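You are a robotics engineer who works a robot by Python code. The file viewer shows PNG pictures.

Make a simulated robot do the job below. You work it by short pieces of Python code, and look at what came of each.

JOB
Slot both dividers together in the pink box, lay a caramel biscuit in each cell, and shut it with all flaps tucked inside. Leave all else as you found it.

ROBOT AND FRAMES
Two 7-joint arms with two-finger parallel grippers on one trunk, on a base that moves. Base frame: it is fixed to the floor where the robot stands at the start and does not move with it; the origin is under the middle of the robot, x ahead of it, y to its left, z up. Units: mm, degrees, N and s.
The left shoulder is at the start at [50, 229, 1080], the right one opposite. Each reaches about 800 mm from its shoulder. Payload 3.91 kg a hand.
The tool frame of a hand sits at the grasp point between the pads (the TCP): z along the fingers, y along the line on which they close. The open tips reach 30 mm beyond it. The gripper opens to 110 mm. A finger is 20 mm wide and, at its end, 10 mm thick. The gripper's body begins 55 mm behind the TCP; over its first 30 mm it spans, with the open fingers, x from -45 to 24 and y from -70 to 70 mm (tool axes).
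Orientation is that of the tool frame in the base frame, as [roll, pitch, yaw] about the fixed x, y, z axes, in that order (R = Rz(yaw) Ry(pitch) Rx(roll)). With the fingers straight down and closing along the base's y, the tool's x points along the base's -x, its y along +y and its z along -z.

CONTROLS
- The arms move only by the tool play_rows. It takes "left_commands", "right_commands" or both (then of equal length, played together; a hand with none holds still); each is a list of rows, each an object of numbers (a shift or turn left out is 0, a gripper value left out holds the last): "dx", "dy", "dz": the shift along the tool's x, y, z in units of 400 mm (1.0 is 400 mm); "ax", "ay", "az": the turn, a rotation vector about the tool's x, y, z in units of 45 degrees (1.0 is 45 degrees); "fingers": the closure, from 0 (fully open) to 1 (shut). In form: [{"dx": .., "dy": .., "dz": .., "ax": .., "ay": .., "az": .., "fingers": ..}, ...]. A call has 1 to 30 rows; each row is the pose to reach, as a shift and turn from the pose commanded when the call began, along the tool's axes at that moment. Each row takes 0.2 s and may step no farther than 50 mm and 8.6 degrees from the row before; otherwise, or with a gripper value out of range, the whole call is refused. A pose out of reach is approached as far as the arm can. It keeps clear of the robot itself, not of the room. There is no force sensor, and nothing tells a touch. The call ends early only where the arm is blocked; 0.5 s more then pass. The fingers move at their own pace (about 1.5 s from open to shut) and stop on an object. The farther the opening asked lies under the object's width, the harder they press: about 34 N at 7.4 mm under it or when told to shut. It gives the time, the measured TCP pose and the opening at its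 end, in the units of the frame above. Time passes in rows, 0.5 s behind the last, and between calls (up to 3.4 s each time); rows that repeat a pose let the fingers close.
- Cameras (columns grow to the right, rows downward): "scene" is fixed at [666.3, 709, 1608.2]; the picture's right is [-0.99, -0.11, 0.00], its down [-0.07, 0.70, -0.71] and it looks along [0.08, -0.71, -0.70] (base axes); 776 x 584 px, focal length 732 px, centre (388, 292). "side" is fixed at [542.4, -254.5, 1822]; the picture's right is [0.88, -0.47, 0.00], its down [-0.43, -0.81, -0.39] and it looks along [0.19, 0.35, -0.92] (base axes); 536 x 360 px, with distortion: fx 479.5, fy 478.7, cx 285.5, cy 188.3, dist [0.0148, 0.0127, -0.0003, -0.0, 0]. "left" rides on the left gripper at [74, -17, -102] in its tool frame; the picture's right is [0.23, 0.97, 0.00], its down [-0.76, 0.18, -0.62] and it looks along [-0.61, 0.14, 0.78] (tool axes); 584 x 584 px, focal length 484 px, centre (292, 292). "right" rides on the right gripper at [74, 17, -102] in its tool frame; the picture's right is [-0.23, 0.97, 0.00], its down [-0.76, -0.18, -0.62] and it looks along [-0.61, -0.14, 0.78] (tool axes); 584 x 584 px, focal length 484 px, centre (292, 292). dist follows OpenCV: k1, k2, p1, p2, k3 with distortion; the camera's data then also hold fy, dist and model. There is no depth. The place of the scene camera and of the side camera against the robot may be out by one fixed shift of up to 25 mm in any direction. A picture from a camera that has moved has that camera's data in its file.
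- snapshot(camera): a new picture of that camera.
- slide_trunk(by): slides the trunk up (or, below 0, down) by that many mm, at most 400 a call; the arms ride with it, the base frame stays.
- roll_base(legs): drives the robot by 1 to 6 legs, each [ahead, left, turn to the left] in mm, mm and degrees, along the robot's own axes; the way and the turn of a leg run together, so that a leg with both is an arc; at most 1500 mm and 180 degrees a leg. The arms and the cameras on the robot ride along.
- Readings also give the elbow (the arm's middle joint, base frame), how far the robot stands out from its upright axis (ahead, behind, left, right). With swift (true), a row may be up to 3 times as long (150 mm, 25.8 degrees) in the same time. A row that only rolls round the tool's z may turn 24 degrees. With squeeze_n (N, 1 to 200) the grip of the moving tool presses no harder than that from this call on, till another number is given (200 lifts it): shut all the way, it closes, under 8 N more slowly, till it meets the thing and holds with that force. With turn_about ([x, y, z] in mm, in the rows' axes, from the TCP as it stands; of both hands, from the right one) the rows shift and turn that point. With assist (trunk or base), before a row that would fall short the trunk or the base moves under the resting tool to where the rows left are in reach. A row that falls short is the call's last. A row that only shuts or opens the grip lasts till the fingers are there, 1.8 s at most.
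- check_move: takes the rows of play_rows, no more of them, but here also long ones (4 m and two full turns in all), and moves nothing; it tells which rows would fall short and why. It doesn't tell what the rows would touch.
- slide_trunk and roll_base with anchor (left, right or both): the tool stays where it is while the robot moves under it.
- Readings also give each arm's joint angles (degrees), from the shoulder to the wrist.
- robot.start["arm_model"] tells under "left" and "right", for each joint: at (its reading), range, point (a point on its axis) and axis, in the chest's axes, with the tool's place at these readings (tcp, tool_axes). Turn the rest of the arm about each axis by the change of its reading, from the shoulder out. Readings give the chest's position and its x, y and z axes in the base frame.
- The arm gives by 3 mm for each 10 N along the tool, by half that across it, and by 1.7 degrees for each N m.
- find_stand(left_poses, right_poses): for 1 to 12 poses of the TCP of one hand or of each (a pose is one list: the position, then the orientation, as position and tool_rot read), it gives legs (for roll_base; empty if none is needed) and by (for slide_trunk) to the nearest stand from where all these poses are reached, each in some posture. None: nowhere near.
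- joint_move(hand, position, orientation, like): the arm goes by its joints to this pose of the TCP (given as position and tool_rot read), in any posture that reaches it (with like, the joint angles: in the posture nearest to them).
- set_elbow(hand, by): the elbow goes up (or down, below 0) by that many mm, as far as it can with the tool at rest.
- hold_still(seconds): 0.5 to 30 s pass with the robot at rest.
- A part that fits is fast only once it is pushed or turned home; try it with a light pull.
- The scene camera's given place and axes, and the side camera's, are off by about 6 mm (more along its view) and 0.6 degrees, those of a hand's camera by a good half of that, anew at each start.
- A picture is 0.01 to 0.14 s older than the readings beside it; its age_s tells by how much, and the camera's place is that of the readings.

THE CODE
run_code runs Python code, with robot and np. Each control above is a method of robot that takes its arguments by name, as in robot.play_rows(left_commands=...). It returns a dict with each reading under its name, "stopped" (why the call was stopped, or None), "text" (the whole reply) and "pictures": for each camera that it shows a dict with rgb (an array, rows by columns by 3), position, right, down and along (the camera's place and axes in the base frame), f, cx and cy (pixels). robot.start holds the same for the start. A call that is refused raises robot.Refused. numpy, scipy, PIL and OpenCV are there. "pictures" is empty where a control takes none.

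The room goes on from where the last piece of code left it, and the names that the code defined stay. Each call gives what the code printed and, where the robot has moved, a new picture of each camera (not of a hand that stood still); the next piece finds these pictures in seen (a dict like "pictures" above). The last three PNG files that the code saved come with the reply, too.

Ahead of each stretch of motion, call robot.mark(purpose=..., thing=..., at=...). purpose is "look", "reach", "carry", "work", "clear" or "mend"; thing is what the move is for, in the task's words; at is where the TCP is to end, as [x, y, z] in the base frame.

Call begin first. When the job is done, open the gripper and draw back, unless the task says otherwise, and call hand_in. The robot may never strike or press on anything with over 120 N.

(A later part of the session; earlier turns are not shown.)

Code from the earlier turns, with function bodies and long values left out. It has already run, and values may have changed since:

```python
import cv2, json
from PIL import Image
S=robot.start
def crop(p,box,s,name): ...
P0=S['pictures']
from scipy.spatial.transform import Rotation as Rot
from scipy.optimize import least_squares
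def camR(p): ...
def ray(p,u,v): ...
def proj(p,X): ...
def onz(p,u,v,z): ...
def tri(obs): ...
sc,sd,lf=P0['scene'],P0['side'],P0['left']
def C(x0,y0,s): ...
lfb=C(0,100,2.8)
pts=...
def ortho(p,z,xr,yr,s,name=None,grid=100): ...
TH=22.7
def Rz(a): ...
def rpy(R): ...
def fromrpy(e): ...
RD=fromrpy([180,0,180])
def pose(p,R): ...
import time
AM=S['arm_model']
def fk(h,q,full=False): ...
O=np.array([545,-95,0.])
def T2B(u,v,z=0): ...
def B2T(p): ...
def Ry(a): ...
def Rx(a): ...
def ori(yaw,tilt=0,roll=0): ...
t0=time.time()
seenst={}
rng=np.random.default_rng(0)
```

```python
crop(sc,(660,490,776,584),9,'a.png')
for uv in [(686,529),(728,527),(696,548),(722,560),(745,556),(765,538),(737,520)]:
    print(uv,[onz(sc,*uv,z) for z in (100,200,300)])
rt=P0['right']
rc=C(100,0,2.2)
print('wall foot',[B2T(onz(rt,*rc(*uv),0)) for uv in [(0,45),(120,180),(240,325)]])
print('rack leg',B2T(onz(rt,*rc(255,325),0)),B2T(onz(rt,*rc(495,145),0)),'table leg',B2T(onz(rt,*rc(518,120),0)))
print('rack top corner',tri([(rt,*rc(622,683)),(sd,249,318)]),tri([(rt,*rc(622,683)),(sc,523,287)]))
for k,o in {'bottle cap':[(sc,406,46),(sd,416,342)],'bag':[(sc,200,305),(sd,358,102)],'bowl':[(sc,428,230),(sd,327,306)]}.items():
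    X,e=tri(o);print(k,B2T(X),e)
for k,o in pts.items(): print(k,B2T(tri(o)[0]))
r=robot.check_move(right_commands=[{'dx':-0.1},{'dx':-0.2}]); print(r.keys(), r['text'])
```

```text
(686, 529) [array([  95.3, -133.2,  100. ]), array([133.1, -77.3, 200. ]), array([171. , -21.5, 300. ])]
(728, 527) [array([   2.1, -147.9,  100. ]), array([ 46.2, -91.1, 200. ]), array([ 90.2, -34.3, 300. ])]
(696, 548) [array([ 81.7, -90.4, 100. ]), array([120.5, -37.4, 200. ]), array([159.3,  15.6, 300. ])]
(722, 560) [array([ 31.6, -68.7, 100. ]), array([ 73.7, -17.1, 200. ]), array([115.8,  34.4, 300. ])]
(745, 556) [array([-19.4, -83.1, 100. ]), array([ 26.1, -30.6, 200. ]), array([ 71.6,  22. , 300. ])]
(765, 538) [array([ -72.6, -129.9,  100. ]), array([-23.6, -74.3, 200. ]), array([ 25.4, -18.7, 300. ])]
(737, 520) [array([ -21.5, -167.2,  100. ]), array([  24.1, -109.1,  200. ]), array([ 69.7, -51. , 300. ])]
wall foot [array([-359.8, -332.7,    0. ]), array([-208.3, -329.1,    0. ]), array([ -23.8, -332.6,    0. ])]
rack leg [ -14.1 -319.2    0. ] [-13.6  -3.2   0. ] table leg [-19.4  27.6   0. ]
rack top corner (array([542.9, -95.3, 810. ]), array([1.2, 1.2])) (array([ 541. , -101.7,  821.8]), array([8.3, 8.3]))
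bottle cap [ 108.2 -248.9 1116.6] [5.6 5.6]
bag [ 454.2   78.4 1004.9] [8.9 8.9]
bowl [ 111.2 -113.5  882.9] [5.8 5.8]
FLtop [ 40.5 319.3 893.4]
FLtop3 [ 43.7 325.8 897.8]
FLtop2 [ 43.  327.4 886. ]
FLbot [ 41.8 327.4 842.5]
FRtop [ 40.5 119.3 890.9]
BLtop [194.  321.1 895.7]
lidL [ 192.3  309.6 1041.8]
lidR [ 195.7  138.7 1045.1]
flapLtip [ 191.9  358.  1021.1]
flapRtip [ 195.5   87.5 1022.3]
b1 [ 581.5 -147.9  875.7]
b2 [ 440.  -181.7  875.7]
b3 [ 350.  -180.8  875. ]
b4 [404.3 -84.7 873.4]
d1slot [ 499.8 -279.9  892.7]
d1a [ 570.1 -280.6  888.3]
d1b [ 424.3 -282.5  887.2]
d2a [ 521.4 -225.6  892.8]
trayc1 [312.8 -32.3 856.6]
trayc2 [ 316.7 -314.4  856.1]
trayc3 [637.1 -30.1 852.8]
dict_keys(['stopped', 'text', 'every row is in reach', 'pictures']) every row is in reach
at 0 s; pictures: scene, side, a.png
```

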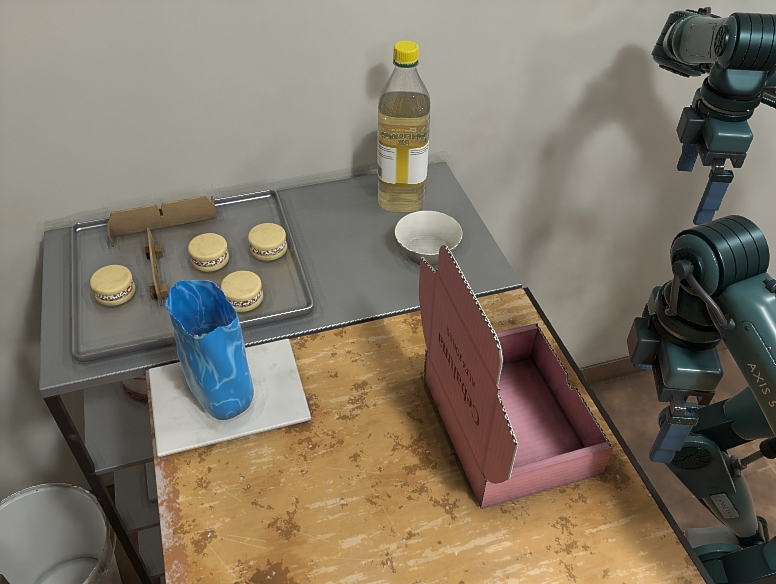

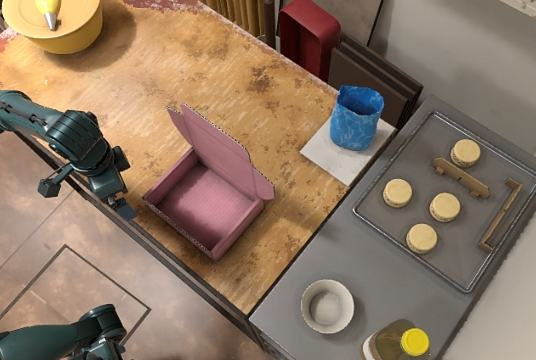

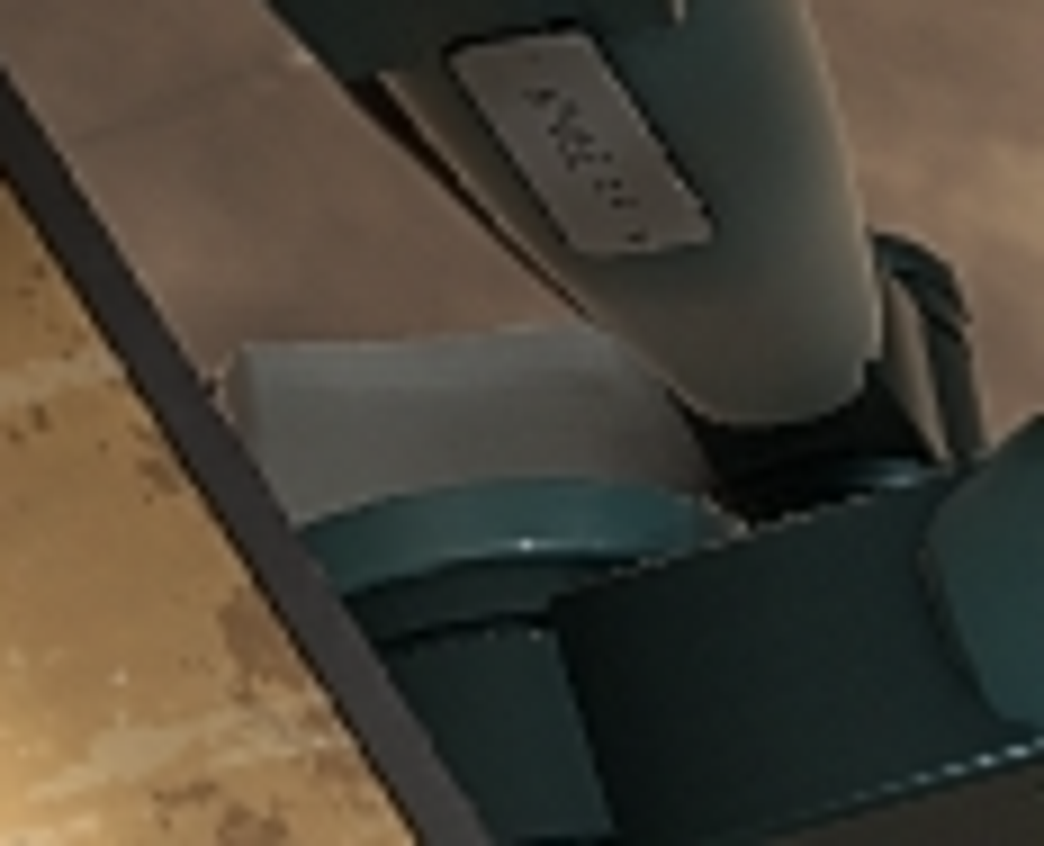

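```python
def cropim(p,box,s): 
    im=Image.fromarray(p['rgb']).crop(box); return np.array(im.resize((int(im.width*s),int(im.height*s)),Image.BICUBIC))
def draw(im,p,box,s,pl,col=(255,255,0),closed=False):
    uv=(proj(p,pl)-np.array(box[:2]))*s
    cv2.polylines(im,[np.round(uv*16).astype(np.int32)],closed,col,1,cv2.LINE_AA,4)
def boxlines(lo,hi,R=np.eye(3),t=np.zeros(3)):
    L=[]
    for z in (lo[2],hi[2]): L.append([[lo[0],lo[1],z],[hi[0],lo[1],z],[hi[0],hi[1],z],[lo[0],hi[1],z],[lo[0],lo[1],z]])
    for x in (lo[0],hi[0]):
        for y in (lo[1],hi[1]): L.append([[x,y,lo[2]],[x,y,hi[2]]])
    return [np.array(l,float)@R.T+t for l in L]
def show_grip(p,box,s,pos,R,name,op=110):
    im=cropim(p,box,s)
    for l in boxlines([-45,-70,-85],[24,70,-55],R,pos): draw(im,p,box,s,l)
    for sg in (1,-1):
        for l in boxlines([-10,sg*op/2,0],[10,sg*(op/2+10),30],R,pos): draw(im,p,box,s,l,(255,0,0))
    draw(im,p,box,s,np.array([[0,0,30],[0,0,-190]])@R.T+pos,(0,255,0))
    Image.fromarray(im).save(name)
show_grip(sc,(600,200,776,480),4,np.array(S['left_position']),RD,'a.png')
show_grip(sc,(630,0,776,240),4.5,np.array(S['right_position']),RD,'b.png')
show_grip(sd,(20,90,160,240),7,np.array(S['left_position']),RD,'c.png')
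```

```text
at 0 s; pictures: a.png, b.png, c.png
```

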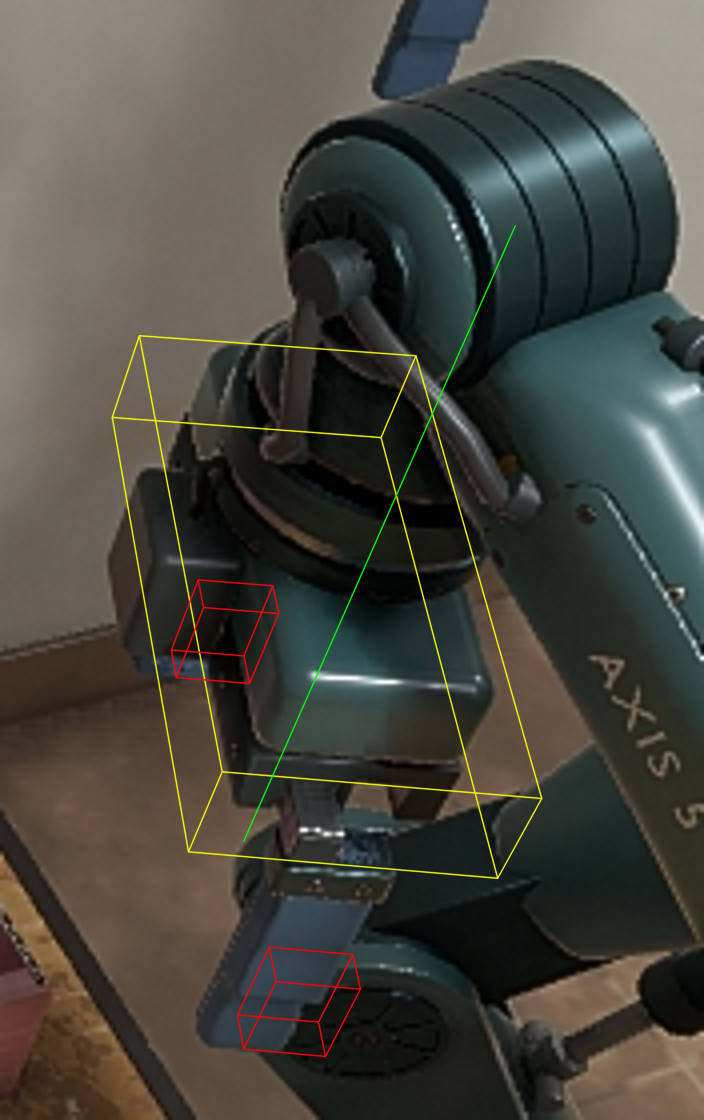

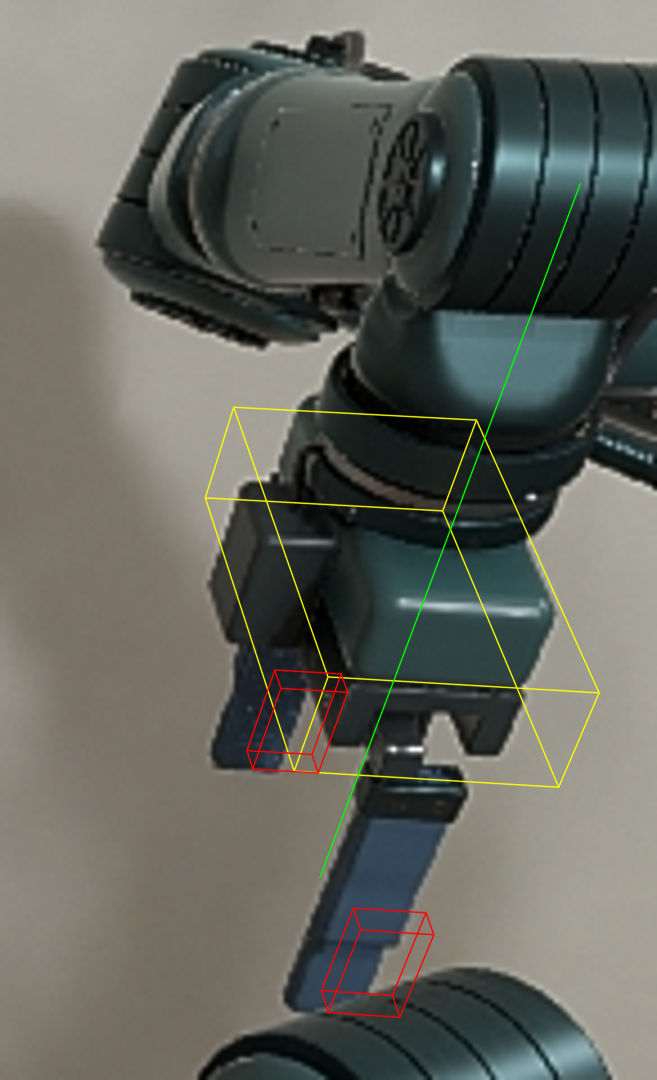

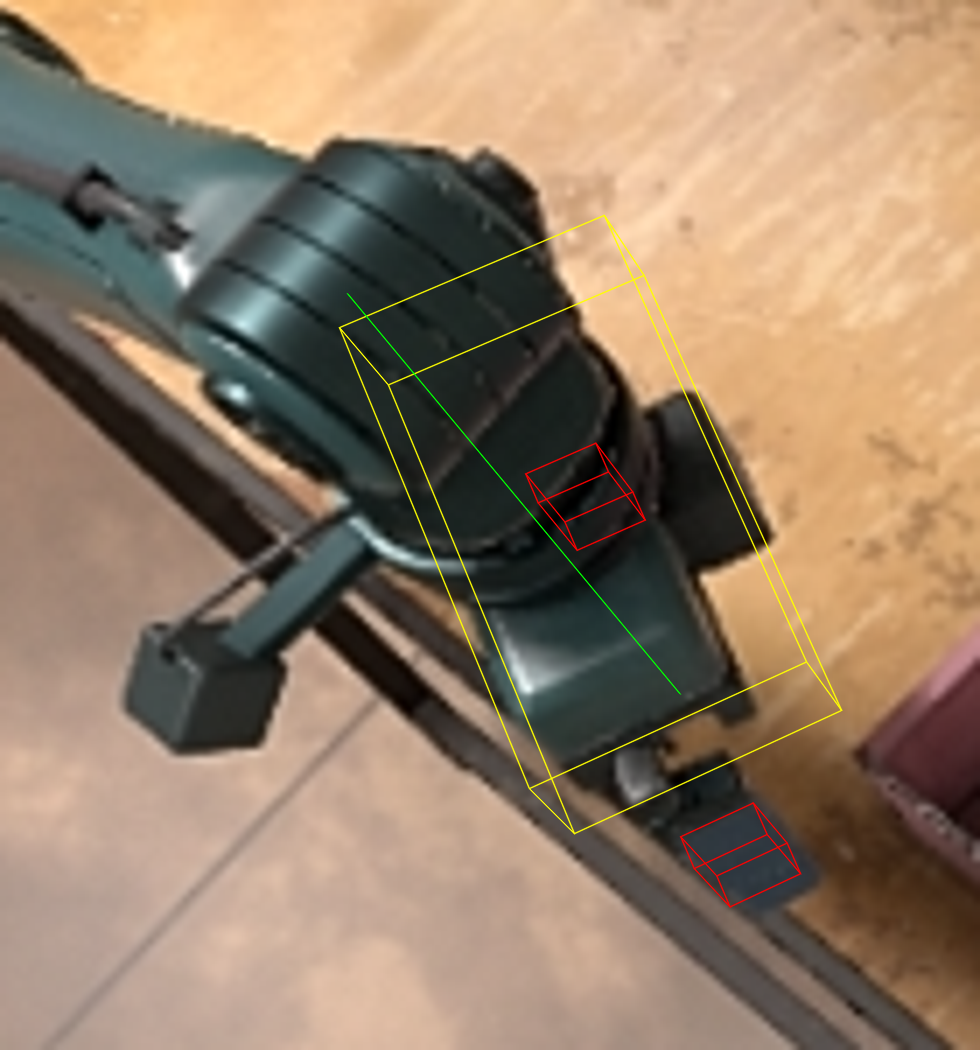

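```python
def adj(p,x):
    q=dict(p); R=camR(p)@Rot.from_rotvec(np.radians(x[3:6])).as_matrix().T
    q['position']=np.array(p['position'])+x[:3]; q['right'],q['down'],q['along']=R; return q
LP=np.array(S['left_position']);RP=np.array([328.2,-128.6,1032.2])
known=[('scene',LP+[0,65,-30],np.array([-9.3,-1.2])),('scene',RP+[0,65,-30],np.array([-7.8,-1.1])),('scene',RP+[0,-55,-30],np.array([-8.4,-0.5])),('side',LP+[0,-65,-30],np.array([3,1.4]))]
known=[(c,X,proj(P0[c],X)[0]+d) for c,X,d in known]
obs={k:[('scene' if p is sc else 'side' if p is sd else 'left',u,v) for p,u,v in o] for k,o in pts.items() if k not in('FLtop3','FLtop2','d1a','d1b','FRtop')}
obs['FLtop'].append(('left',*lfb(826,265)))
obs['rack']=[('right',*rc(622,683)),('side',249,321)]
obs['cap']=[('scene',406,46),('side',416,342)]
names=['scene','side','left','right']; keys=list(obs)
def unpack(x): return {n:adj(P0[n],x[6*i:6*i+6]) for i,n in enumerate(names)},x[24:27],x[27:].reshape(-1,3)
def res(x):
    cams,sh,X=unpack(x); r=[]
    for i,n in enumerate(names):
        if i<2: r+=list((x[6*i:6*i+3]-sh)/5)+list(x[6*i+3:6*i+6]/0.45)
        else: r+=list(x[6*i:6*i+3]/2.5)+list(x[6*i+3:6*i+6]/0.3)
    r+=list(sh/12)
    for c,Xk,uv in known: r+=list((proj(cams[c],Xk)[0]-uv)/0.8)
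    for k,Xk in zip(keys,X):
        for c,u,v in obs[k]: r+=list((proj(cams[c],Xk)[0]-[u,v])/(1.0 if c in('scene','side') else 2))
    return np.array(r)
x0=np.concatenate([np.zeros(27)]+[tri([(P0[c],u,v) for c,u,v in obs[k]])[0] for k in keys])
sol=least_squares(res,x0); cams0,sh,X=unpack(sol.x); print(np.round(sol.x[:27],2).reshape(-1,3), sol.cost)
CAL={n:sol.x[6*i:6*i+6].copy() for i,n in enumerate(names)}
for k,Xk in zip(keys,X): print(k,B2T(Xk))
# IK with swivel
def chestT(u,v,hd,z): return T2B(u,v,z),Rz(TH+hd)
def swivel(P):
    s,e,w=P[1],P[3],P[5]; n=(w-s)/np.linalg.norm(w-s); up=np.array([0,0,1.])-n[2]*n; up/=np.linalg.norm(up); side=np.cross(n,up)
    d=e-s; return np.degrees(np.arctan2(d@up,d@side))   # right arm: 0 = out to the right, 90 = up
def ik(h,pos,R,ch,sw=None,q0=None,wq=0.003):
    cp,cR=ch; pl=cR.T@(pos-cp); Rl=cR.T@R; m=AM[h]; lo,hi=np.array(m['range']).T
    q0=np.clip(np.array(m['at'] if q0 is None else q0,float),lo+.01,hi-.01)
    def f(q):
        p,Rt,P,A=fk(h,q,True); r=list(p-pl)+list(np.degrees(Rot.from_matrix(Rt@Rl.T).as_rotvec())*3)+list((q-q0)*wq)
        if sw is not None:
            s=swivel(P); s=s if h=='right' else 180-s
            r.append(((s-sw+180)%360-180)*0.05)
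        return np.array(r)
    s=least_squares(f,q0,bounds=(lo,hi)); p,Rt,P,A=fk(h,s.x,True)
    return s.x,np.linalg.norm(f(s.x)[:6]),P@cR.T+cp,swivel(P)
keyp={'d1':(T2B(490,-281,885),ori(0,15)),'d2':(T2B(515,-173,885),ori(-90,0)),'d2b':(T2B(515,-173,885),ori(90,0)),'b1':(T2B(572,-148,880),ori(-15,20)),'b3':(T2B(342,-181,880),ori(-15,20)),
 'box d1+':(T2B(114,222,890),ori(90,15)),'box d1-':(T2B(114,222,890),ori(-90,15)),'box d2':(T2B(114,222,890),ori(0,0)),'RL':(T2B(150,266,880),ori(0,20)),'RR':(T2B(150,178,880),ori(0,20)),'FR':(T2B(78,178,880),ori(0,20))}
for st in [(-230,0,90,1230),(-260,20,75,1200)]:
  for sw in (20,50,80):
    print(st,sw)
    for k,(p,R) in keyp.items():
        q,e,P,s=ik('right',p,R,chestT(*st),sw); print('  ',k,q.round(0),round(e,1),round(s),B2T(P[3]).round(0))
```

```text
[[-5.8 -1.  -0.9]
 [ 0.   0.2 -0.2]
 [-4.3 -2.2  7.2]
 [ 0.3 -0.1 -0.1]
 [ 0.2 -3.2 -0.2]
 [-0.2  0.  -0.1]
 [ 0.   0.1  0. ]
 [ 0.  -0.   0. ]
 [-4.7 -1.5  2.9]] 6.545857624633454
FLtop [ 38.1 326.6 900.6]
FLbot [ 36.3 328.4 846. ]
BLtop [191.3 326.6 903. ]
lidL [ 189.3  315.7 1047.7]
lidR [ 192.4  144.4 1049.1]
flapLtip [ 189.1  363.9 1027.7]
flapRtip [ 191.2   93.4 1025.9]
b1 [ 575.3 -143.4  880.7]
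b2 [ 434.4 -176.9  879.9]
b3 [ 344.6 -176.   878.7]
b4 [398.9 -79.6 878. ]
d1slot [ 494.  -275.5  896.8]
d2a [ 515.3 -221.2  897. ]
trayc1 [307.9 -26.8 861.2]
trayc2 [ 311.1 -309.8  859.3]
trayc3 [631.6 -25.7 859.4]
rack [ -6.6   1.2 814.7]
cap [ 102.9 -245.5 1117.5]
(-230, 0, 90, 1230) 20
   d1 [  88.  147. -130.   60.  -77.   39. -172.] 31.2 37 [ 181. -202. 1224.]
   d2 [ -51.   40. -147.    2. -164.   67. -171.] 212.9 30 [ 191. -150. 1091.]
   d2b [ -66.   83.  -76.   42. -118.  -63. -133.] 0.1 145 [ 304.   -1. 1202.]
   b1 [ 101.  134. -123.   51.  -90.   47. -152.] 0.0 20 [ 234. -146. 1179.]
   b3 [  60.  147. -145.  108. -149.   11.  -65.] 0.0 72 [ 177. -179. 1341.]
   box d1+ [  90.  104. -136.  143. -144.   55. -124.] 0.0 21 [ 303.  -13. 1216.]
   box d1- [  85.    5. -147.  144. -122.   92. -172.] 224.3 22 [  16.  357. 1187.]
   box d2 [  62.   94. -103.  138. -121.   63.  -38.] 0.0 21 [ 310.   47. 1227.]
   RL [  81.   80. -122.  131. -131.   80.  -27.] 0.0 19 [ 301.  120. 1209.]
   RR [  78.   92. -131.  143. -145.   79.  -23.] 0.0 25 [ 309.   54. 1216.]
   FR [  84.   64. -140.  144. -138.   84.    3.] 10.0 23 [ 273.  193. 1199.]
(-230, 0, 90, 1230) 50
   d1 [  88.  147. -130.   60.  -77.   39. -172.] 31.2 37 [ 181. -202. 1224.]
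   d2 [ -51.   40. -147.    2. -164.   67. -171.] 212.9 30 [ 191. -150. 1091.]
   d2b [ -66.   83.  -76.   42. -118.  -63. -133.] 0.1 145 [ 304.   -1. 1202.]
   b1 [  87.  125. -139.   51.  -59.   35. -157.] 0.0 50 [ 259. -120. 1225.]
   b3 [  60.  147. -145.  108. -149.   11.  -65.] 0.0 72 [ 177. -179. 1341.]
   box d1+ [ -23.  107.  -36.  143. -158.   42.  -93.] 0.0 49 [ 298.   96. 1298.]
   box d1- [  85.    5. -147.  144. -122.   92. -172.] 224.3 22 [  16.  357. 1187.]
   box d2 [ -39.  115.  -14.  138. -124.   40.  -20.] 0.0 49 [ 281.  145. 1318.]
   RL [ 104.   75. -147.  131. -129.   74.  -22.] 0.0 27 [ 295.  144. 1235.]
   RR [ -54.  111.   -7.  143. -144.   66.   -3.] 0.0 49 [ 289.  150. 1278.]
   FR [  90.   61. -147.  144. -137.   81.    7.] 10.0 28 [ 264.  211. 1213.]
(-230, 0, 90, 1230) 80
   d1 [  88.  147. -130.   60.  -77.   39. -172.] 31.2 38 [ 181. -202. 1225.]
   d2 [ -51.   40. -147.    2. -164.   67. -171.] 212.9 30 [ 191. -150. 1091.]
   d2b [ -66.   83.  -76.   42. -118.  -63. -133.] 0.1 145 [ 304.   -0. 1202.]
   b1 [  80.  120. -147.   51.  -39.   30. -165.] 0.0 65 [ 272.  -98. 1240.]
   b3 [  58.  144. -146.  108. -164.    9.  -47.] 0.0 76 [ 189. -167. 1345.]
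   box d1+ [ -34.  113.  -28.  143. -164.   39.  -82.] 0.1 56 [ 287.  129. 1315.]
   box d1- [  85.    5. -147.  144. -122.   92. -172.] 224.3 22 [  16.  357. 1187.]
   box d2 [ -50.  141.  -17.  138. -150.   20.   21.] 0.0 78 [ 199.  244. 1368.]
   RL [ 104.   75. -147.  131. -129.   74.  -22.] 0.0 27 [ 295.  144. 1235.]
   RR [ -62.  138.  -11.  143. -151.   51.   25.] 0.0 79 [ 207.  262. 1320.]
   FR [  90.   61. -147.  144. -137.   81.    7.] 10.0 28 [ 264.  211. 1213.]
(-260, 20, 75, 1200) 20
   d1 [  96.  134. -115.   61.  -90.   53. -172.] 19.0 16 [ 148. -246. 1169.]
   d2 [ 102.  113. -124.   42.  -76.   71.  -88.] 0.0 20 [ 229. -166. 1166.]
   d2b [  -9.   98.  -95.   42. -164.  -57. -114.] 0.1 104 [ 274.  -69. 1222.]
   b1 [ 103.  113. -126.   49.  -89.   51. -149.] 0.0 20 [ 230. -164. 1164.]
   b3 [  73.  147. -122.  111. -116.   37. -111.] 0.0 38 [  88. -273. 1264.]
   box d1+ [  71.   89. -104.  139. -128.   58. -135.] 0.0 14 [ 279.  -51. 1188.]
   box d1- [ 101.   68. -130.  124.  -93.   75.   39.] 0.0 19 [ 280.   62. 1212.]
   box d2 [ 110.   76. -140.  133. -109.   65.  -47.] 0.0 19 [ 284.   14. 1215.]
   RL [  96.   64. -128.  126. -121.   78.  -35.] 0.0 19 [ 276.   84. 1203.]
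   RR [  98.   79. -137.  140. -133.   81.  -34.] 0.0 19 [ 285.   -0. 1196.]
   FR [  94.   59. -136.  144. -130.   84.  -12.] 2.3 20 [ 269.  106. 1196.]
(-260, 20, 75, 1200) 50
   d1 [  96.  134. -115.   61.  -90.   53. -172.] 19.0 16 [ 148. -246. 1169.]
   d2 [  78.  107. -129.   42.  -46.   62.  -93.] 0.0 50 [ 245. -143. 1204.]
   d2b [  -9.   98.  -94.   42. -164.  -57. -114.] 0.0 104 [ 274.  -69. 1222.]
   b1 [  73.  106. -125.   49.  -58.   39. -154.] 0.0 50 [ 249. -136. 1209.]
   b3 [  63.  142. -123.  111. -116.   28. -102.] 0.0 50 [ 116. -250. 1296.]
   box d1+ [ 113.   89. -147.  139. -128.   57. -134.] 0.0 15 [ 279.  -49. 1192.]
   box d1- [ 115.   61. -147.  124.  -89.   66.   39.] 0.0 29 [ 271.   86. 1250.]
   box d2 [ 116.   74. -147.  133. -108.   62.  -46.] 0.0 22 [ 283.   21. 1226.]
   RL [ 111.   56. -147.  126. -117.   68.  -29.] 0.0 32 [ 262.  115. 1249.]
   RR [ 107.   77. -147.  140. -133.   79.  -32.] 0.0 22 [ 285.    9. 1207.]
   FR [ 103.   53. -147.  144. -129.   78.   -6.] 2.3 29 [ 257.  135. 1227.]
(-260, 20, 75, 1200) 80
   d1 [  96.  134. -115.   61.  -89.   53. -172.] 19.0 16 [ 149. -246. 1170.]
   d2 [  43.  101. -123.   42.  -12.   57. -104.] 0.0 80 [ 262. -105. 1223.]
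   d2b [  -9.   98.  -94.   42. -164.  -57. -114.] 0.0 104 [ 274.  -69. 1222.]
   b1 [  24.  100. -103.   49.  -18.   31. -171.] 0.0 79 [ 267.  -89. 1232.]
   b3 [  36.  130. -120.  111. -153.    9.  -49.] 0.0 78 [ 185. -168. 1344.]
   box d1+ [ 113.   89. -147.  139. -128.   57. -134.] 0.1 15 [ 279.  -48. 1192.]
   box d1- [ 115.   61. -147.  124.  -89.   66.   39.] 0.0 29 [ 271.   86. 1250.]
   box d2 [ 116.   74. -147.  133. -108.   62.  -46.] 0.0 22 [ 283.   21. 1226.]
   RL [ 111.   56. -147.  126. -117.   68.  -29.] 0.0 32 [ 262.  115. 1249.]
   RR [ 107.   77. -147.  140. -133.   79.  -32.] 0.0 22 [ 285.   10. 1207.]
   FR [ 103.   53. -147.  144. -129.   78.   -6.] 2.3 29 [ 257.  135. 1227.]
at 0 s; pictures: none, as the robot has not moved
```

```python
LOG=[]
def rd(r,show=True):
    global LAST
    LAST=r; LOG.append({k:v for k,v in r.items() if k!='pictures'})
    if show:
        print('t',r['time_s'],'stopped',r['stopped'])
        for h in ('left','right'):
            if h+'_position' in r: print(h,'T',B2T(r[h+'_position']),'rot',r[h+'_tool_rot'],'op',r[h+'_opening'],'q',r[h+'_joint angles'],'elb',B2T(r[h+'_elbow']).round(0))
        x=r['robot x, y, heading']; print('base T',B2T([x[0],x[1],0])[:2],round(x[2]-TH,1),'chest',B2T(r['chest position']),'out',r['stands out'])
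    return r
robot.mark(purpose='reach',thing='first divider',at=[float(x) for x in T2B(494,-275,885)])
r=rd(robot.slide_trunk(by=120)); print(r['text'])
```

```text
t 2.0 stopped None
left T [  12.9  335.9 1119.4] rot [180.0, 0.0, 180.0] op 109.9 q [82.7, 46.7, -59.6, 107.4, 92.8, -115.4, 60.1] elb [ -41.  600. 1181.]
right T [-212.7   54.  1150.9] rot [179.9, 0.0, -180.0] op 110.1 q [89.7, 36.1, -59.6, 122.6, -72.8, 115.2, -89.6] elb [-332. -190. 1208.]
base T [-468.9  296.3] -22.4 chest [-466.8  298.5 1198.3] out [474.0, 295.0, 514.0, 467.0]
time_s: 2.0
left_position: [427.3, 219.9, 1119.4]
left_tool_rot: [180.0, 0.0, 180.0]
left_opening: 109.9
left_joint angles: [82.7, 46.7, -59.6, 107.4, 92.8, -115.4, 60.1]
left_elbow: [275.3, 442.7, 1180.9]
right_position: [327.9, -127.3, 1150.9]
right_tool_rot: [179.9, 0.0, -180.0]
right_opening: 110.1
right_joint angles: [89.7, 36.1, -59.6, 122.6, -72.8, 115.2, -89.6]
right_elbow: [312.2, -397.8, 1207.6]
trunk travel left (down, up): [-420.0, 83.0]
robot x, y, heading: [-1.9, -2.6, 0.3]
stands out: [474.0, 295.0, 514.0, 467.0]
chest position: [-0.8, 0.2, 1198.3]
chest axes: [[1.0, 0.0, -0.0001], [0.0, 1.0, 0.0], [0.0001, 0.0, 1.0]]
at 2 s; pictures: scene, right, left, side
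```

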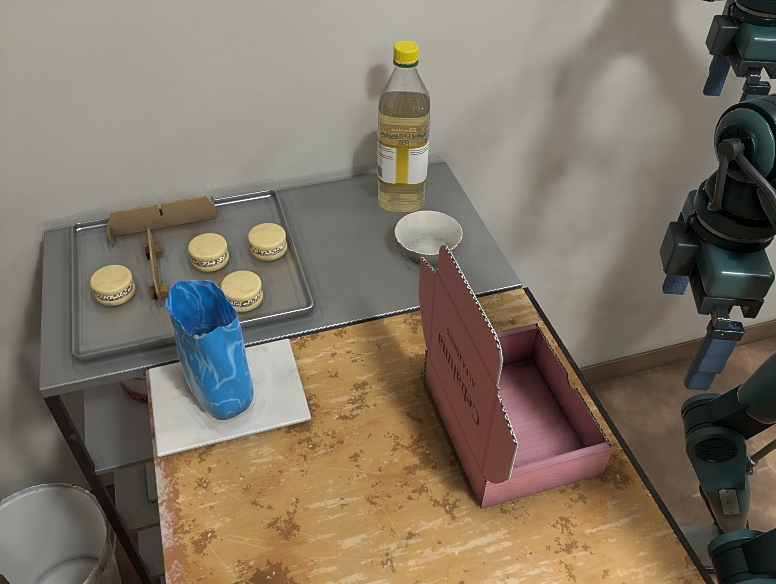

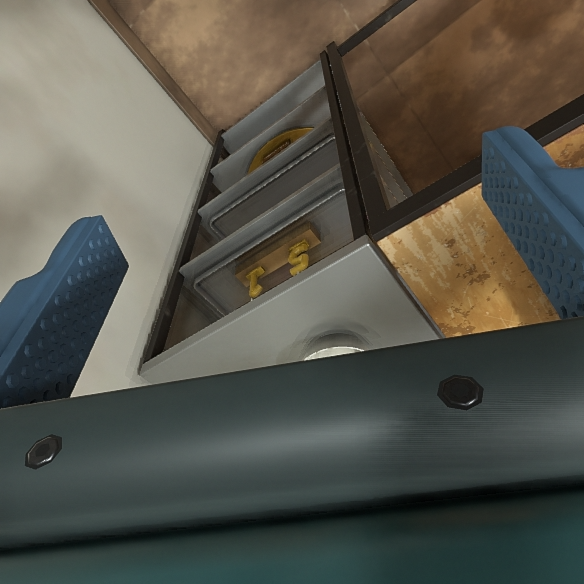

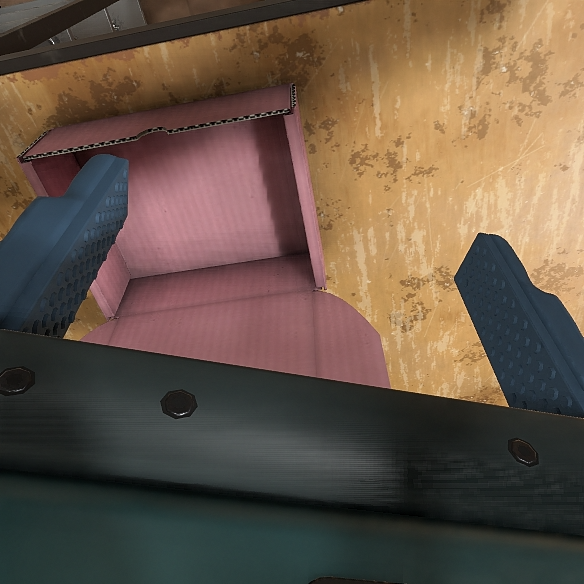

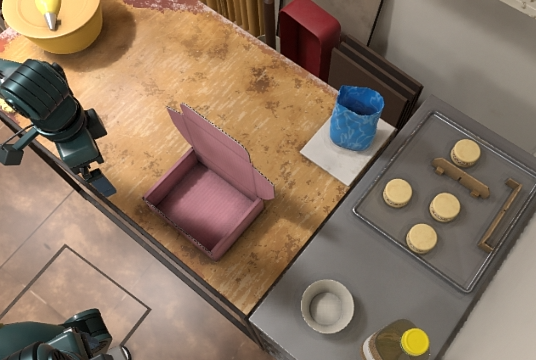

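```python
P1=r['pictures']
def base_now():
    c=np.array(LAST['chest position']); ax=np.array(LAST['chest axes']); return c,np.degrees(np.arctan2(ax[0][1],ax[0][0]))
def leg_to(u,v,hd):
    c,h=base_now(); d=Rz(-h)@(T2B(u,v)-c); th=hd+TH-h; t=np.radians(th)
    if abs(t)>1e-3: d=Rz(-th/2)@d*(t/2)/np.sin(t/2)
    return [float(d[0]),float(d[1]),float(th)]
l=leg_to(-345,25,70); print(l)
r=rd(robot.roll_base(legs=[l])); P2=r['pictures']
```

```text
[2.0789548172998513, -334.6655763344669, 92.7]
t 6.3 stopped None
left T [-393.3  500.6 1120.7] rot [-179.9, 0.0, -89.1] op 109.9 q [82.8, 46.6, -59.6, 107.4, 92.8, -115.4, 60.1] elb [-658.  440. 1179.]
right T [-107.1  278.3 1151.3] rot [-179.9, 0.0, -89.2] op 110.1 q [89.7, 36.0, -59.6, 122.6, -72.7, 115.2, -89.6] elb [ 133.  164. 1207.]
base T [-348.7   23.7] 68.1 chest [-349.8   22.2 1198.5] out [474.0, 295.0, 514.0, 467.0]
at 6 s; pictures: scene, right, left, side
```

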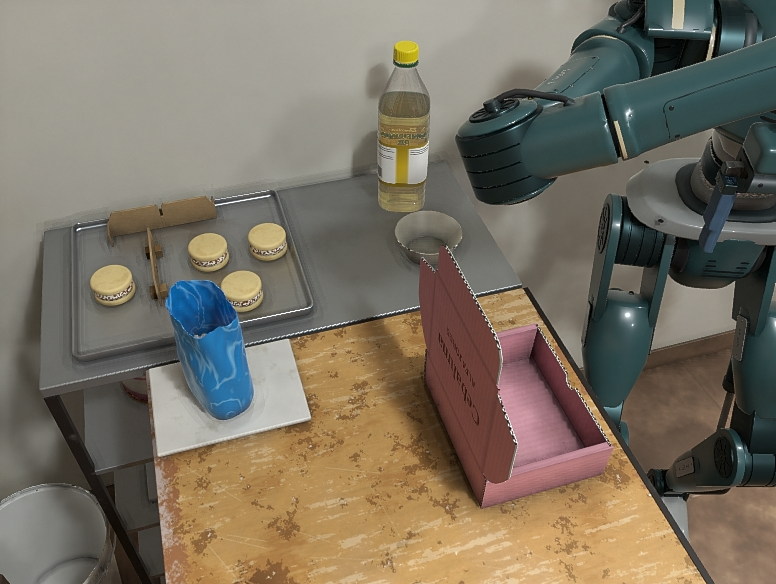

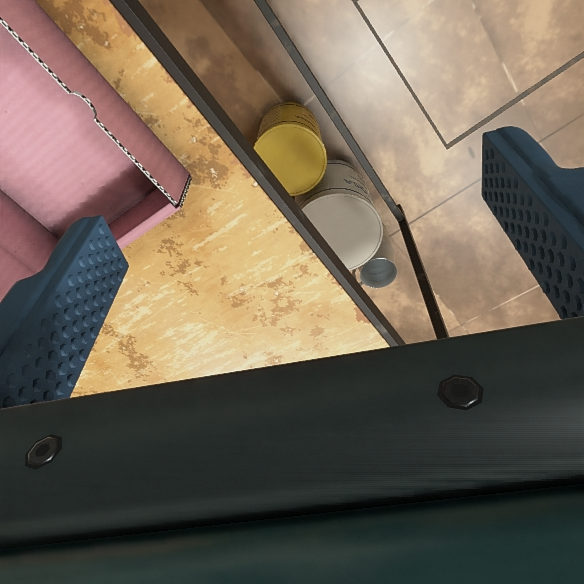

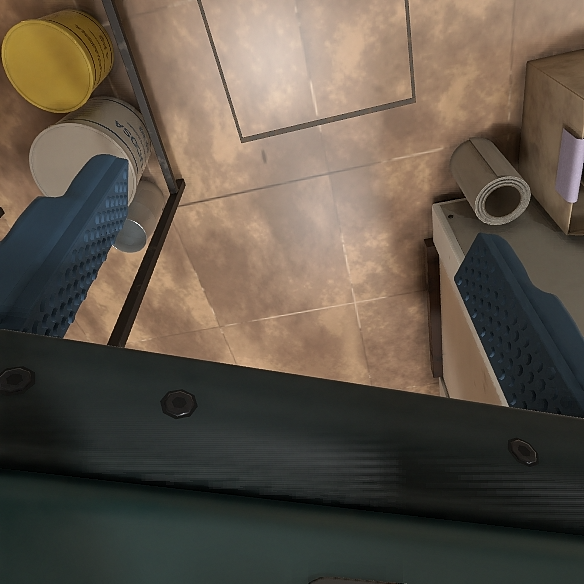

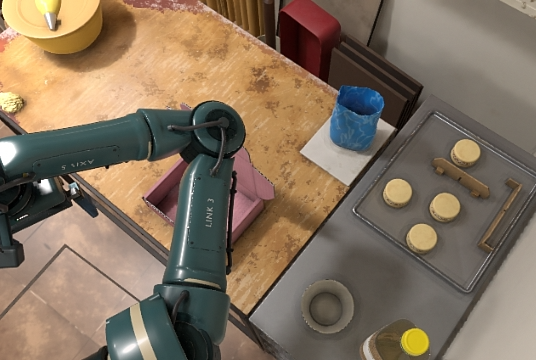

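```python
def cal(p,n):
    if n in('scene','side'): return adj(p,CAL[n])
    return p
s2=cal(P2['scene'],'scene'); c,h=base_now()
def inrobot(p,uv,axis,val):
    o,d=ray(p,*uv); o=Rz(-h)@(o-[c[0],c[1],0]); d=Rz(-h)@d; return o+d*(val-o[axis])/d[axis]
for nm,uv in [('hip',(603,228)),('plate right edge',(627,185)),('waist',(740,190)),('thigh out',(585,350)),('left knee',(725,465))]:
    print(nm,[inrobot(s2,uv,0,x).round(0) for x in (-50,0,60,120)])
box=(540,0,776,584); im=cropim(s2,box,2)
Rb=Rz(h); cb=np.array([c[0],c[1],0])
for z in (0,400,700,800):
    draw(im,s2,box,2,np.array([[200,200,z],[200,-200,z],[-295,-200,z],[-295,200,z]])@Rb.T+cb,(255,255,0),True)
draw(im,s2,box,2,np.array([[0,0,0],[0,0,1200]])@Rb.T+cb,(0,255,0))
Image.fromarray(im).save('a.png')
crop(P2['scene'],(560,120,776,560),2.6,'b.png')
```

```text
Traceback (most recent call last):
  File "code13", line 5, in <module>
    s2=cal(P2['scene'],'scene'); c,h=base_now()
           ~~^^^^^^^^^
KeyError: 'scene'
at 6 s; pictures: none, as the robot has not moved
```

```python
print(seen.keys()); P2=dict(seen)
s2=cal(P2['scene'],'scene'); c,h=base_now()
def inrobot(p,uv,axis,val):
    o,d=ray(p,*uv); o=Rz(-h)@(o-[c[0],c[1],0]); d=Rz(-h)@d; return o+d*(val-o[axis])/d[axis]
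for nm,uv in [('hip',(603,228)),('plate right edge',(627,185)),('waist',(740,190)),('thigh out',(585,350)),('left knee',(725,465))]:
    print(nm,[inrobot(s2,uv,0,x).round(0) for x in (-50,0,60,120)])
box=(540,0,776,584); im=cropim(s2,box,2)
Rb=Rz(h); cb=np.array([c[0],c[1],0])
for z in (0,400,700,800):
    draw(im,s2,box,2,np.array([[200,200,z],[200,-200,z],[-295,-200,z],[-295,200,z]])@Rb.T+cb,(255,255,0),True)
draw(im,s2,box,2,np.array([[0,0,0],[0,0,1200]])@Rb.T+cb,(0,255,0))
Image.fromarray(im).save('a.png')
crop(P2['scene'],(560,120,776,560),2.6,'b.png')
```

```text
dict_keys(['scene', 'right', 'left', 'side'])
hip [array([ -50., -186.,  830.]), array([   0., -200.,  870.]), array([  60., -217.,  919.]), array([ 120., -234.,  967.])]
plate right edge [array([ -50., -167.,  919.]), array([   0., -182.,  954.]), array([  60., -201.,  998.]), array([ 120., -219., 1041.])]
waist [array([-50.,   5., 921.]), array([  0., -19., 956.]), array([ 60., -48., 999.]), array([ 120.,  -77., 1042.])]
thigh out [array([ -50., -157.,  524.]), array([   0., -173.,  580.]), array([  60., -192.,  648.]), array([ 120., -211.,  716.])]
left knee [array([-50., 224., 166.]), array([  0., 188., 241.]), array([ 60., 146., 331.]), array([120., 103., 421.])]
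at 6 s; pictures: a.png, b.png
```

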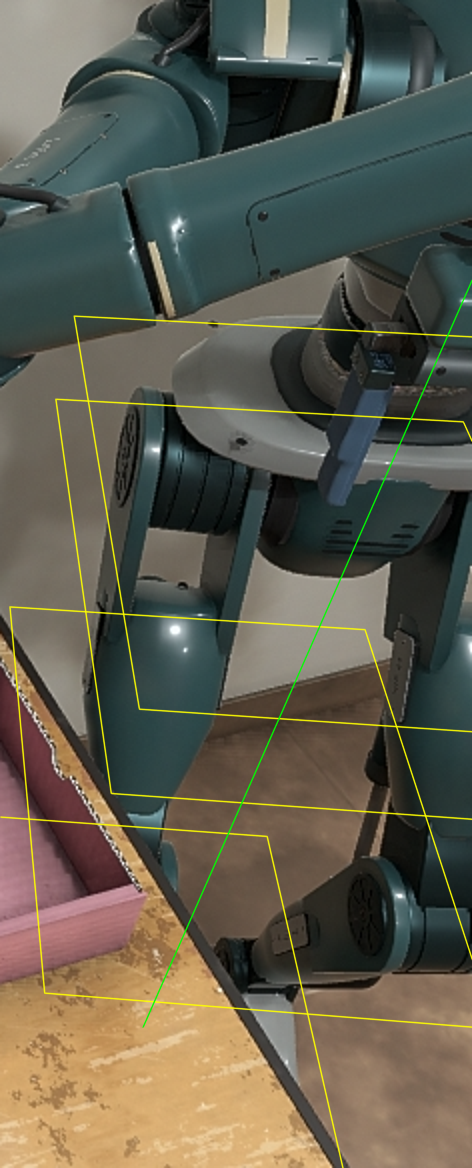

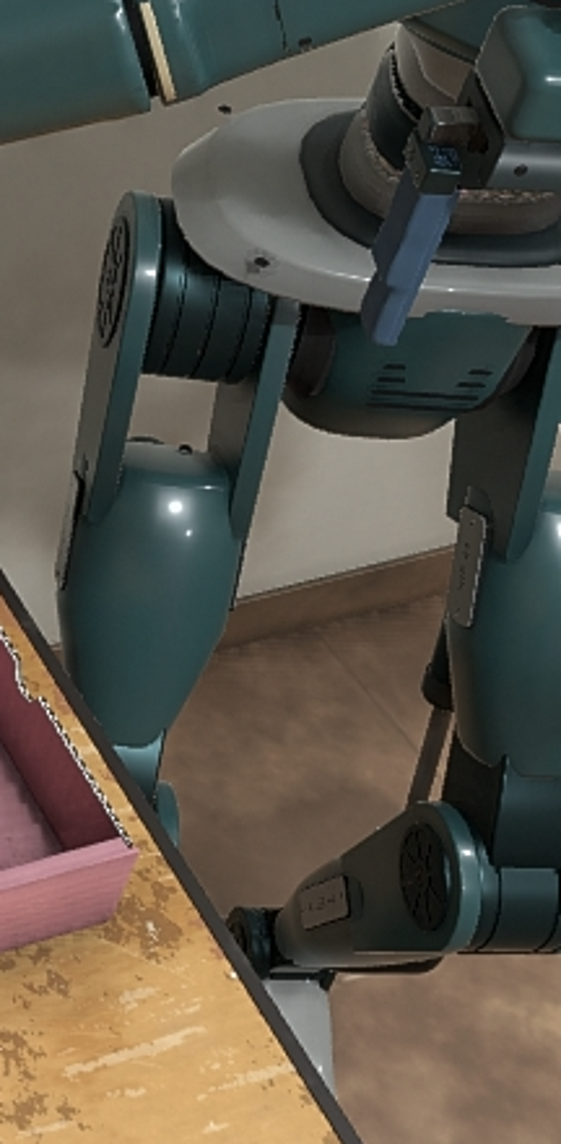

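```python
def segdist(a,b,pts):
    d=b-a; t=np.clip((pts-a)@d/(d@d),0,1); return np.linalg.norm(pts-(a+t[:,None]*d),axis=1)
zz=np.arange(845,1121,10.); BOT=np.array([T2B(103,-245,z) for z in zz]); BOTR=np.interp(zz,[845,1040,1090,1121],[40,40,18,18])
LID=np.array([T2B(190,v,z) for v in np.arange(95,366,15) for z in (950,1000,1028)]+[T2B(188,v,z) for v in np.arange(140,320,15) for z in (1060,1092)])
BAG=np.array([T2B(455,82,z) for z in (900,950,980)])
def clear(P):
    s,e,w=P[1],P[3],P[5]; out=[]
    for pts,rad in ((BOT,BOTR),(LID,0),(BAG,65)):
        out.append(min((segdist(s,e,pts)-rad-55).min(),(segdist(e,w,pts)-rad-50).min(),(np.linalg.norm(pts-e,axis=1)-rad-72).min()))
    out.append(B2T(e)[1]+340-72)
    return np.array(out).round(0)
keyp={'d1':(T2B(480,-276,890),ori(-8,30)),'d2':(T2B(515,-160,890),ori(-90,20,-3)),'b1':(T2B(575,-143,885),ori(-10,30)),'b2':(T2B(434,-177,885),ori(-10,20)),'b3':(T2B(345,-176,885),ori(-15,20)),'b4':(T2B(399,-80,885),ori(-5,20)),
 'box d1+':(T2B(114,222,890),ori(90,30)),'box d2':(T2B(114,222,890),ori(0,20)),'RL':(T2B(150,266,885),ori(0,30)),'RR':(T2B(150,178,885),ori(0,20)),'FR':(T2B(78,178,885),ori(0,20))}
qn=LAST['right_joint angles']
for st in [(-318,10,68,1198),(-318,60,55,1198)]:
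  for sw in (-30,0,25):
    print(st,sw)
    for k,(p,R) in keyp.items():
        q,e,P,s=ik('right',p,R,chestT(*st),sw,[70,80,-70,70,-90,60,-100]); print('  ',k,q.round(0),round(e,1),round(s),B2T(P[3]).round(0),clear(P))
```

```text
(-318, 10, 68, 1198) -30
   d1 [ 134.  132. -106.   61. -128.   61. -171.] 0.0 -30 [  86. -247. 1059.] [-87. 262. 244.  21.]
   d2 [  41.   71.   -7.    8. -147.   80.  -89.] 12.0 -29 [ 215.  -63. 1133.] [122. 119.  83. 205.]
   b1 [  -8.   68.   33.   34. -131.   56. -162.] 0.0 -30 [ 184. -136. 1089.] [ 33. 168. 106. 132.]
   b2 [ 137.  134. -114.   79. -132.   78. -152.] 0.0 -30 [  80. -242. 1044.] [-87. 249. 160.  26.]
   b3 [ 125.  147. -112.  102. -132.   80. -137.] 0.0 -22 [   9. -284. 1048.] [-79. 223. 193. -16.]
   b4 [ 140.  135. -123.   94. -136.   83. -140.] 0.0 -30 [  80. -231. 1030.] [-84. 172.  99.  37.]
   box d1+ [ -23.   57.    7.  130. -129.   66. -172.] 0.0 -21 [ 136. -172. 1036.] [-32.  25. 229.  96.]
   box d2 [  16.   52.  -31.  126. -145.  111.  -70.] 0.0 -29 [ 161.  -51. 1012.] [ 90.  33. 188. 217.]
   RL [  26.   48.  -40.  115. -156.  110.  -74.] 0.0 -29 [ 159.  -13. 1010.] [127.  17. 175. 255.]
   RR [  -3.   53.  -11.  129. -147.  107.  -80.] 0.0 -30 [ 145. -111. 1009.] [ 28.  37. 229. 157.]
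   FR [   7.   53.  -30.  136. -148.  113.  -64.] 0.0 -29 [ 153.  -82. 1008.] [ 58.  67. 208. 186.]
(-318, 10, 68, 1198) 0
   d1 [ 112.  127. -116.   61. -107.   48. -162.] 0.0 0 [  94. -271. 1125.] [-60. 277. 244.  -3.]
   d2 [  43.   73.  -36.    8. -120.   79.  -88.] 12.0 0 [ 215.  -63. 1133.] [122. 119.  83. 205.]
   b1 [ -19.   75.   15.   34. -106.   48. -156.] 0.0 0 [ 191. -147. 1123.] [ 42. 188. 106. 121.]
   b2 [ 111.  126. -117.   79. -113.   62. -141.] 0.0 0 [  96. -271. 1130.] [-59. 262. 160.  -3.]
   b3 [ 106.  140. -115.  102. -122.   66. -125.] 0.0 0 [  30. -309. 1129.] [-50. 223. 193. -41.]
   b4 [ 112.  123. -122.   94. -119.   65. -126.] 0.0 0 [ 108. -261. 1130.] [-67. 175.  99.   7.]
   box d1+ [ -27.   76.    1.  130. -129.   51. -157.] 0.0 0 [ 186. -157. 1122.] [ 31.  25. 220. 111.]
   box d2 [  60.   67.  -83.  126. -128.   92.  -51.] 0.0 0 [ 216.  -21. 1129.] [152.  18. 163. 247.]
   RL [  63.   60.  -87.  115. -135.   96.  -53.] 0.0 0 [ 210.   18. 1120.] [174.  -4. 152. 286.]
   RR [  33.   76.  -58.  129. -132.   89.  -59.] 0.0 1 [ 210.  -87. 1129.] [ 98.  28. 196. 181.]
   FR [  55.   69.  -85.  136. -132.   95.  -43.] 0.0 0 [ 215.  -36. 1125.] [140.  51. 167. 232.]
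(-318, 10, 68, 1198) 25
   d1 [  93.  121. -121.   61.  -87.   35. -160.] 0.0 25 [ 113. -266. 1181.] [-20. 280. 244.   2.]
   d2 [  46.   73.  -58.    8. -101.   77.  -88.] 12.0 25 [ 215.  -62. 1133.] [122. 119.  83. 206.]
   b1 [ -21.   83.   -7.   34.  -83.   41. -156.] 0.0 25 [ 199. -141. 1151.] [ 56. 195. 106. 127.]
   b2 [  85.  119. -115.   79.  -97.   46. -136.] 0.0 25 [ 121. -260. 1202.] [  0. 265. 160.   8.]
   b3 [  81.  132. -114.  102. -112.   48. -115.] 0.0 25 [  66. -299. 1219.] [ -5. 223. 193. -31.]
   b4 [  79.  115. -110.   94. -107.   48. -118.] 0.0 25 [ 137. -244. 1214.] [ 15. 175.  99.  24.]
   box d1+ [  71.   89. -104.  130. -132.   39. -144.] 0.0 16 [ 208. -127. 1186.] [ 83.  24. 219. 141.]
   box d2 [ 105.   59. -136.  126. -119.   74.  -39.] 0.0 24 [ 216.   30. 1228.] [193.  30. 211. 298.]
   RL [  98.   53. -130.  115. -123.   79.  -40.] 0.0 25 [ 208.   66. 1214.] [205.  18. 203. 334.]
   RR [ 111.   71. -145.  129. -124.   72.  -46.] 0.0 24 [ 223.  -36. 1224.] [160.  20. 220. 232.]
   FR [ 104.   60. -140.  136. -125.   77.  -28.] 0.0 24 [ 218.   26. 1223.] [191.  47. 207. 294.]
(-318, 60, 55, 1198) -30
   d1 [ 149.  121. -126.   55. -126.   60. -172.] 0.0 -29 [  86. -240. 1067.] [-84. 266. 244.  28.]
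   d2 [  60.   61.  -25.    8. -149.   78.  -89.] 21.7 -29 [ 200.  -63. 1133.] [115. 118.  83. 205.]
   b1 [  44.   65.  -19.   16. -126.   50. -170.] 0.0 -30 [ 189.  -99. 1111.] [ 72. 139. 104. 169.]
   b2 [ 152.  124. -132.   75. -132.   77. -153.] 0.0 -30 [  78. -235. 1049.] [-83. 247. 160.  33.]
   b3 [ 139.  137. -123.   99. -136.   84. -141.] 0.0 -29 [   4. -267. 1026.] [-74. 223. 193.   1.]
   b4 [ 156.  126. -142.   90. -135.   82. -142.] 0.0 -29 [  76. -225. 1034.] [-78. 171.  99.  43.]
   box d1+ [  -0.   64.  -20.  128. -126.   62. -172.] 0.0 -17 [ 134. -173. 1055.] [-31.  25. 230.  95.]
   box d2 [  29.   47.  -47.  124. -145.  110.  -73.] 0.0 -30 [ 146.  -57. 1012.] [ 81.  42. 204. 211.]
   RL [  36.   42.  -53.  114. -156.  109.  -77.] 0.0 -30 [ 145.  -18. 1010.] [119.  27. 190. 250.]
   RR [  14.   52.  -30.  126. -147.  106.  -83.] 0.0 -29 [ 131. -114. 1010.] [ 22.  43. 240. 154.]
   FR [  21.   50.  -46.  134. -148.  112.  -68.] 0.0 -30 [ 137.  -90. 1008.] [ 46.  76. 226. 178.]
(-318, 60, 55, 1198) 0
   d1 [ 126.  112. -131.   55. -105.   48. -165.] 0.0 0 [  94. -261. 1125.] [-69. 281. 244.   7.]
   d2 [  62.   62.  -52.    8. -125.   77.  -88.] 21.7 0 [ 200.  -63. 1134.] [115. 118.  83. 205.]
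   b1 [  50.   68.  -54.   16.  -98.   47. -168.] 0.0 0 [ 191. -102. 1123.] [ 75. 147. 105. 166.]
   b2 [ 124.  112. -131.   75. -112.   61. -143.] 0.0 0 [  93. -262. 1130.] [-65. 260. 160.   6.]
   b3 [ 111.  125. -121.   99. -121.   66. -126.] 0.0 0 [  28. -304. 1130.] [-53. 223. 193. -36.]
   b4 [ 127.  110. -137.   90. -118.   65. -128.] 0.0 1 [ 103. -254. 1131.] [-72. 175.  99.  14.]
   box d1+ [  27.   76.  -53.  128. -125.   49. -161.] 0.0 1 [ 171. -160. 1125.] [ 20.  25. 225. 108.]
   box d2 [  69.   57.  -93.  124. -128.   91.  -54.] 0.0 0 [ 201.  -30. 1129.] [141.  27. 178. 238.]
   RL [  69.   49.  -94.  114. -136.   95.  -56.] 0.0 0 [ 196.   10. 1120.] [169.   6. 166. 278.]
   RR [  57.   68.  -82.  126. -132.   88.  -63.] 0.0 0 [ 194.  -95. 1127.] [ 83.  33. 211. 173.]
   FR [  66.   60.  -96.  134. -132.   94.  -46.] 0.0 0 [ 199.  -50. 1125.] [122.  60. 185. 218.]
(-318, 60, 55, 1198) 25
   d1 [  99.  105. -128.   55.  -84.   36. -164.] 0.0 25 [ 111. -256. 1176.] [-28. 284. 244.  12.]
   d2 [  63.   62.  -65.    8. -113.   76.  -88.] 21.7 25 [ 200.  -62. 1134.] [115. 118.  83. 206.]
   b1 [  59.   69.  -87.   16.  -74.   43. -168.] 0.0 25 [ 194. -101. 1132.] [ 81. 150. 105. 167.]
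   b2 [  82.  104. -111.   75.  -94.   46. -138.] 0.0 25 [ 116. -252. 1199.] [ -5. 263. 160.  16.]
   b3 [  78.  117. -110.   99. -110.   48. -117.] 0.0 25 [  62. -294. 1217.] [ -8. 223. 193. -26.]
   b4 [  67.  101.  -97.   90. -105.   48. -120.] 0.0 25 [ 129. -237. 1211.] [ 10. 175.  99.  31.]
   box d1+ [ 109.   72. -144.  128. -131.   32. -141.] 0.0 24 [ 197. -112. 1217.] [103.  24. 225. 156.]
   box d2 [ 101.   48. -131.  124. -119.   73.  -42.] 0.0 25 [ 203.   19. 1228.] [191.  35. 222. 287.]
   RL [  97.   42. -128.  114. -123.   78.  -42.] 0.0 25 [ 196.   57. 1213.] [205.  23. 213. 325.]
   RR [ 104.   60. -136.  126. -124.   71.  -49.] 0.0 24 [ 207.  -45. 1225.] [156.  25. 233. 223.]
   FR [ 101.   50. -135.  134. -125.   76.  -32.] 0.0 24 [ 205.   11. 1224.] [186.  55. 219. 279.]
at 6 s; pictures: none, as the robot has not moved
```

```python
box=(480,0,776,300); im=cropim(s2,box,3.4)
for l in boxlines([-295,-125,1000],[-110,125,1300],Rb,cb): draw(im,s2,box,3.4,l)
Image.fromarray(im).save('a.png')
crop(P2['side'],(60,200,400,360),3,'b.png')
crop(P0['scene'],(440,0,776,300),3,'c.png')
print(B2T(onz(s2,600,380,0)),B2T(onz(s2,730,352,0)),B2T(onz(s2,447,162,847)),B2T(onz(s2,45,230,847)),B2T(onz(s2,523,287,847)),B2T(onz(s2,40,390,847)))
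sd2=cal(P2['side'],'side')
print(B2T(onz(sd2,536,215,847)),B2T(onz(sd2,440,355,847)),B2T(onz(sd2,249,318,847)))
```

```text
[-520.1 -348.     0. ] [-929.2 -332.2    0. ] [  -3.8 -321.1  847. ] [ 680.6 -327.7  847. ] [ -1.8  12.6 847. ] [677.5   8.6 847. ]
[ 554.5 -339.4  847. ] [ 176.4 -331.7  847. ] [ -4.2   0.3 847. ]
at 6 s; pictures: a.png, b.png, c.png
```

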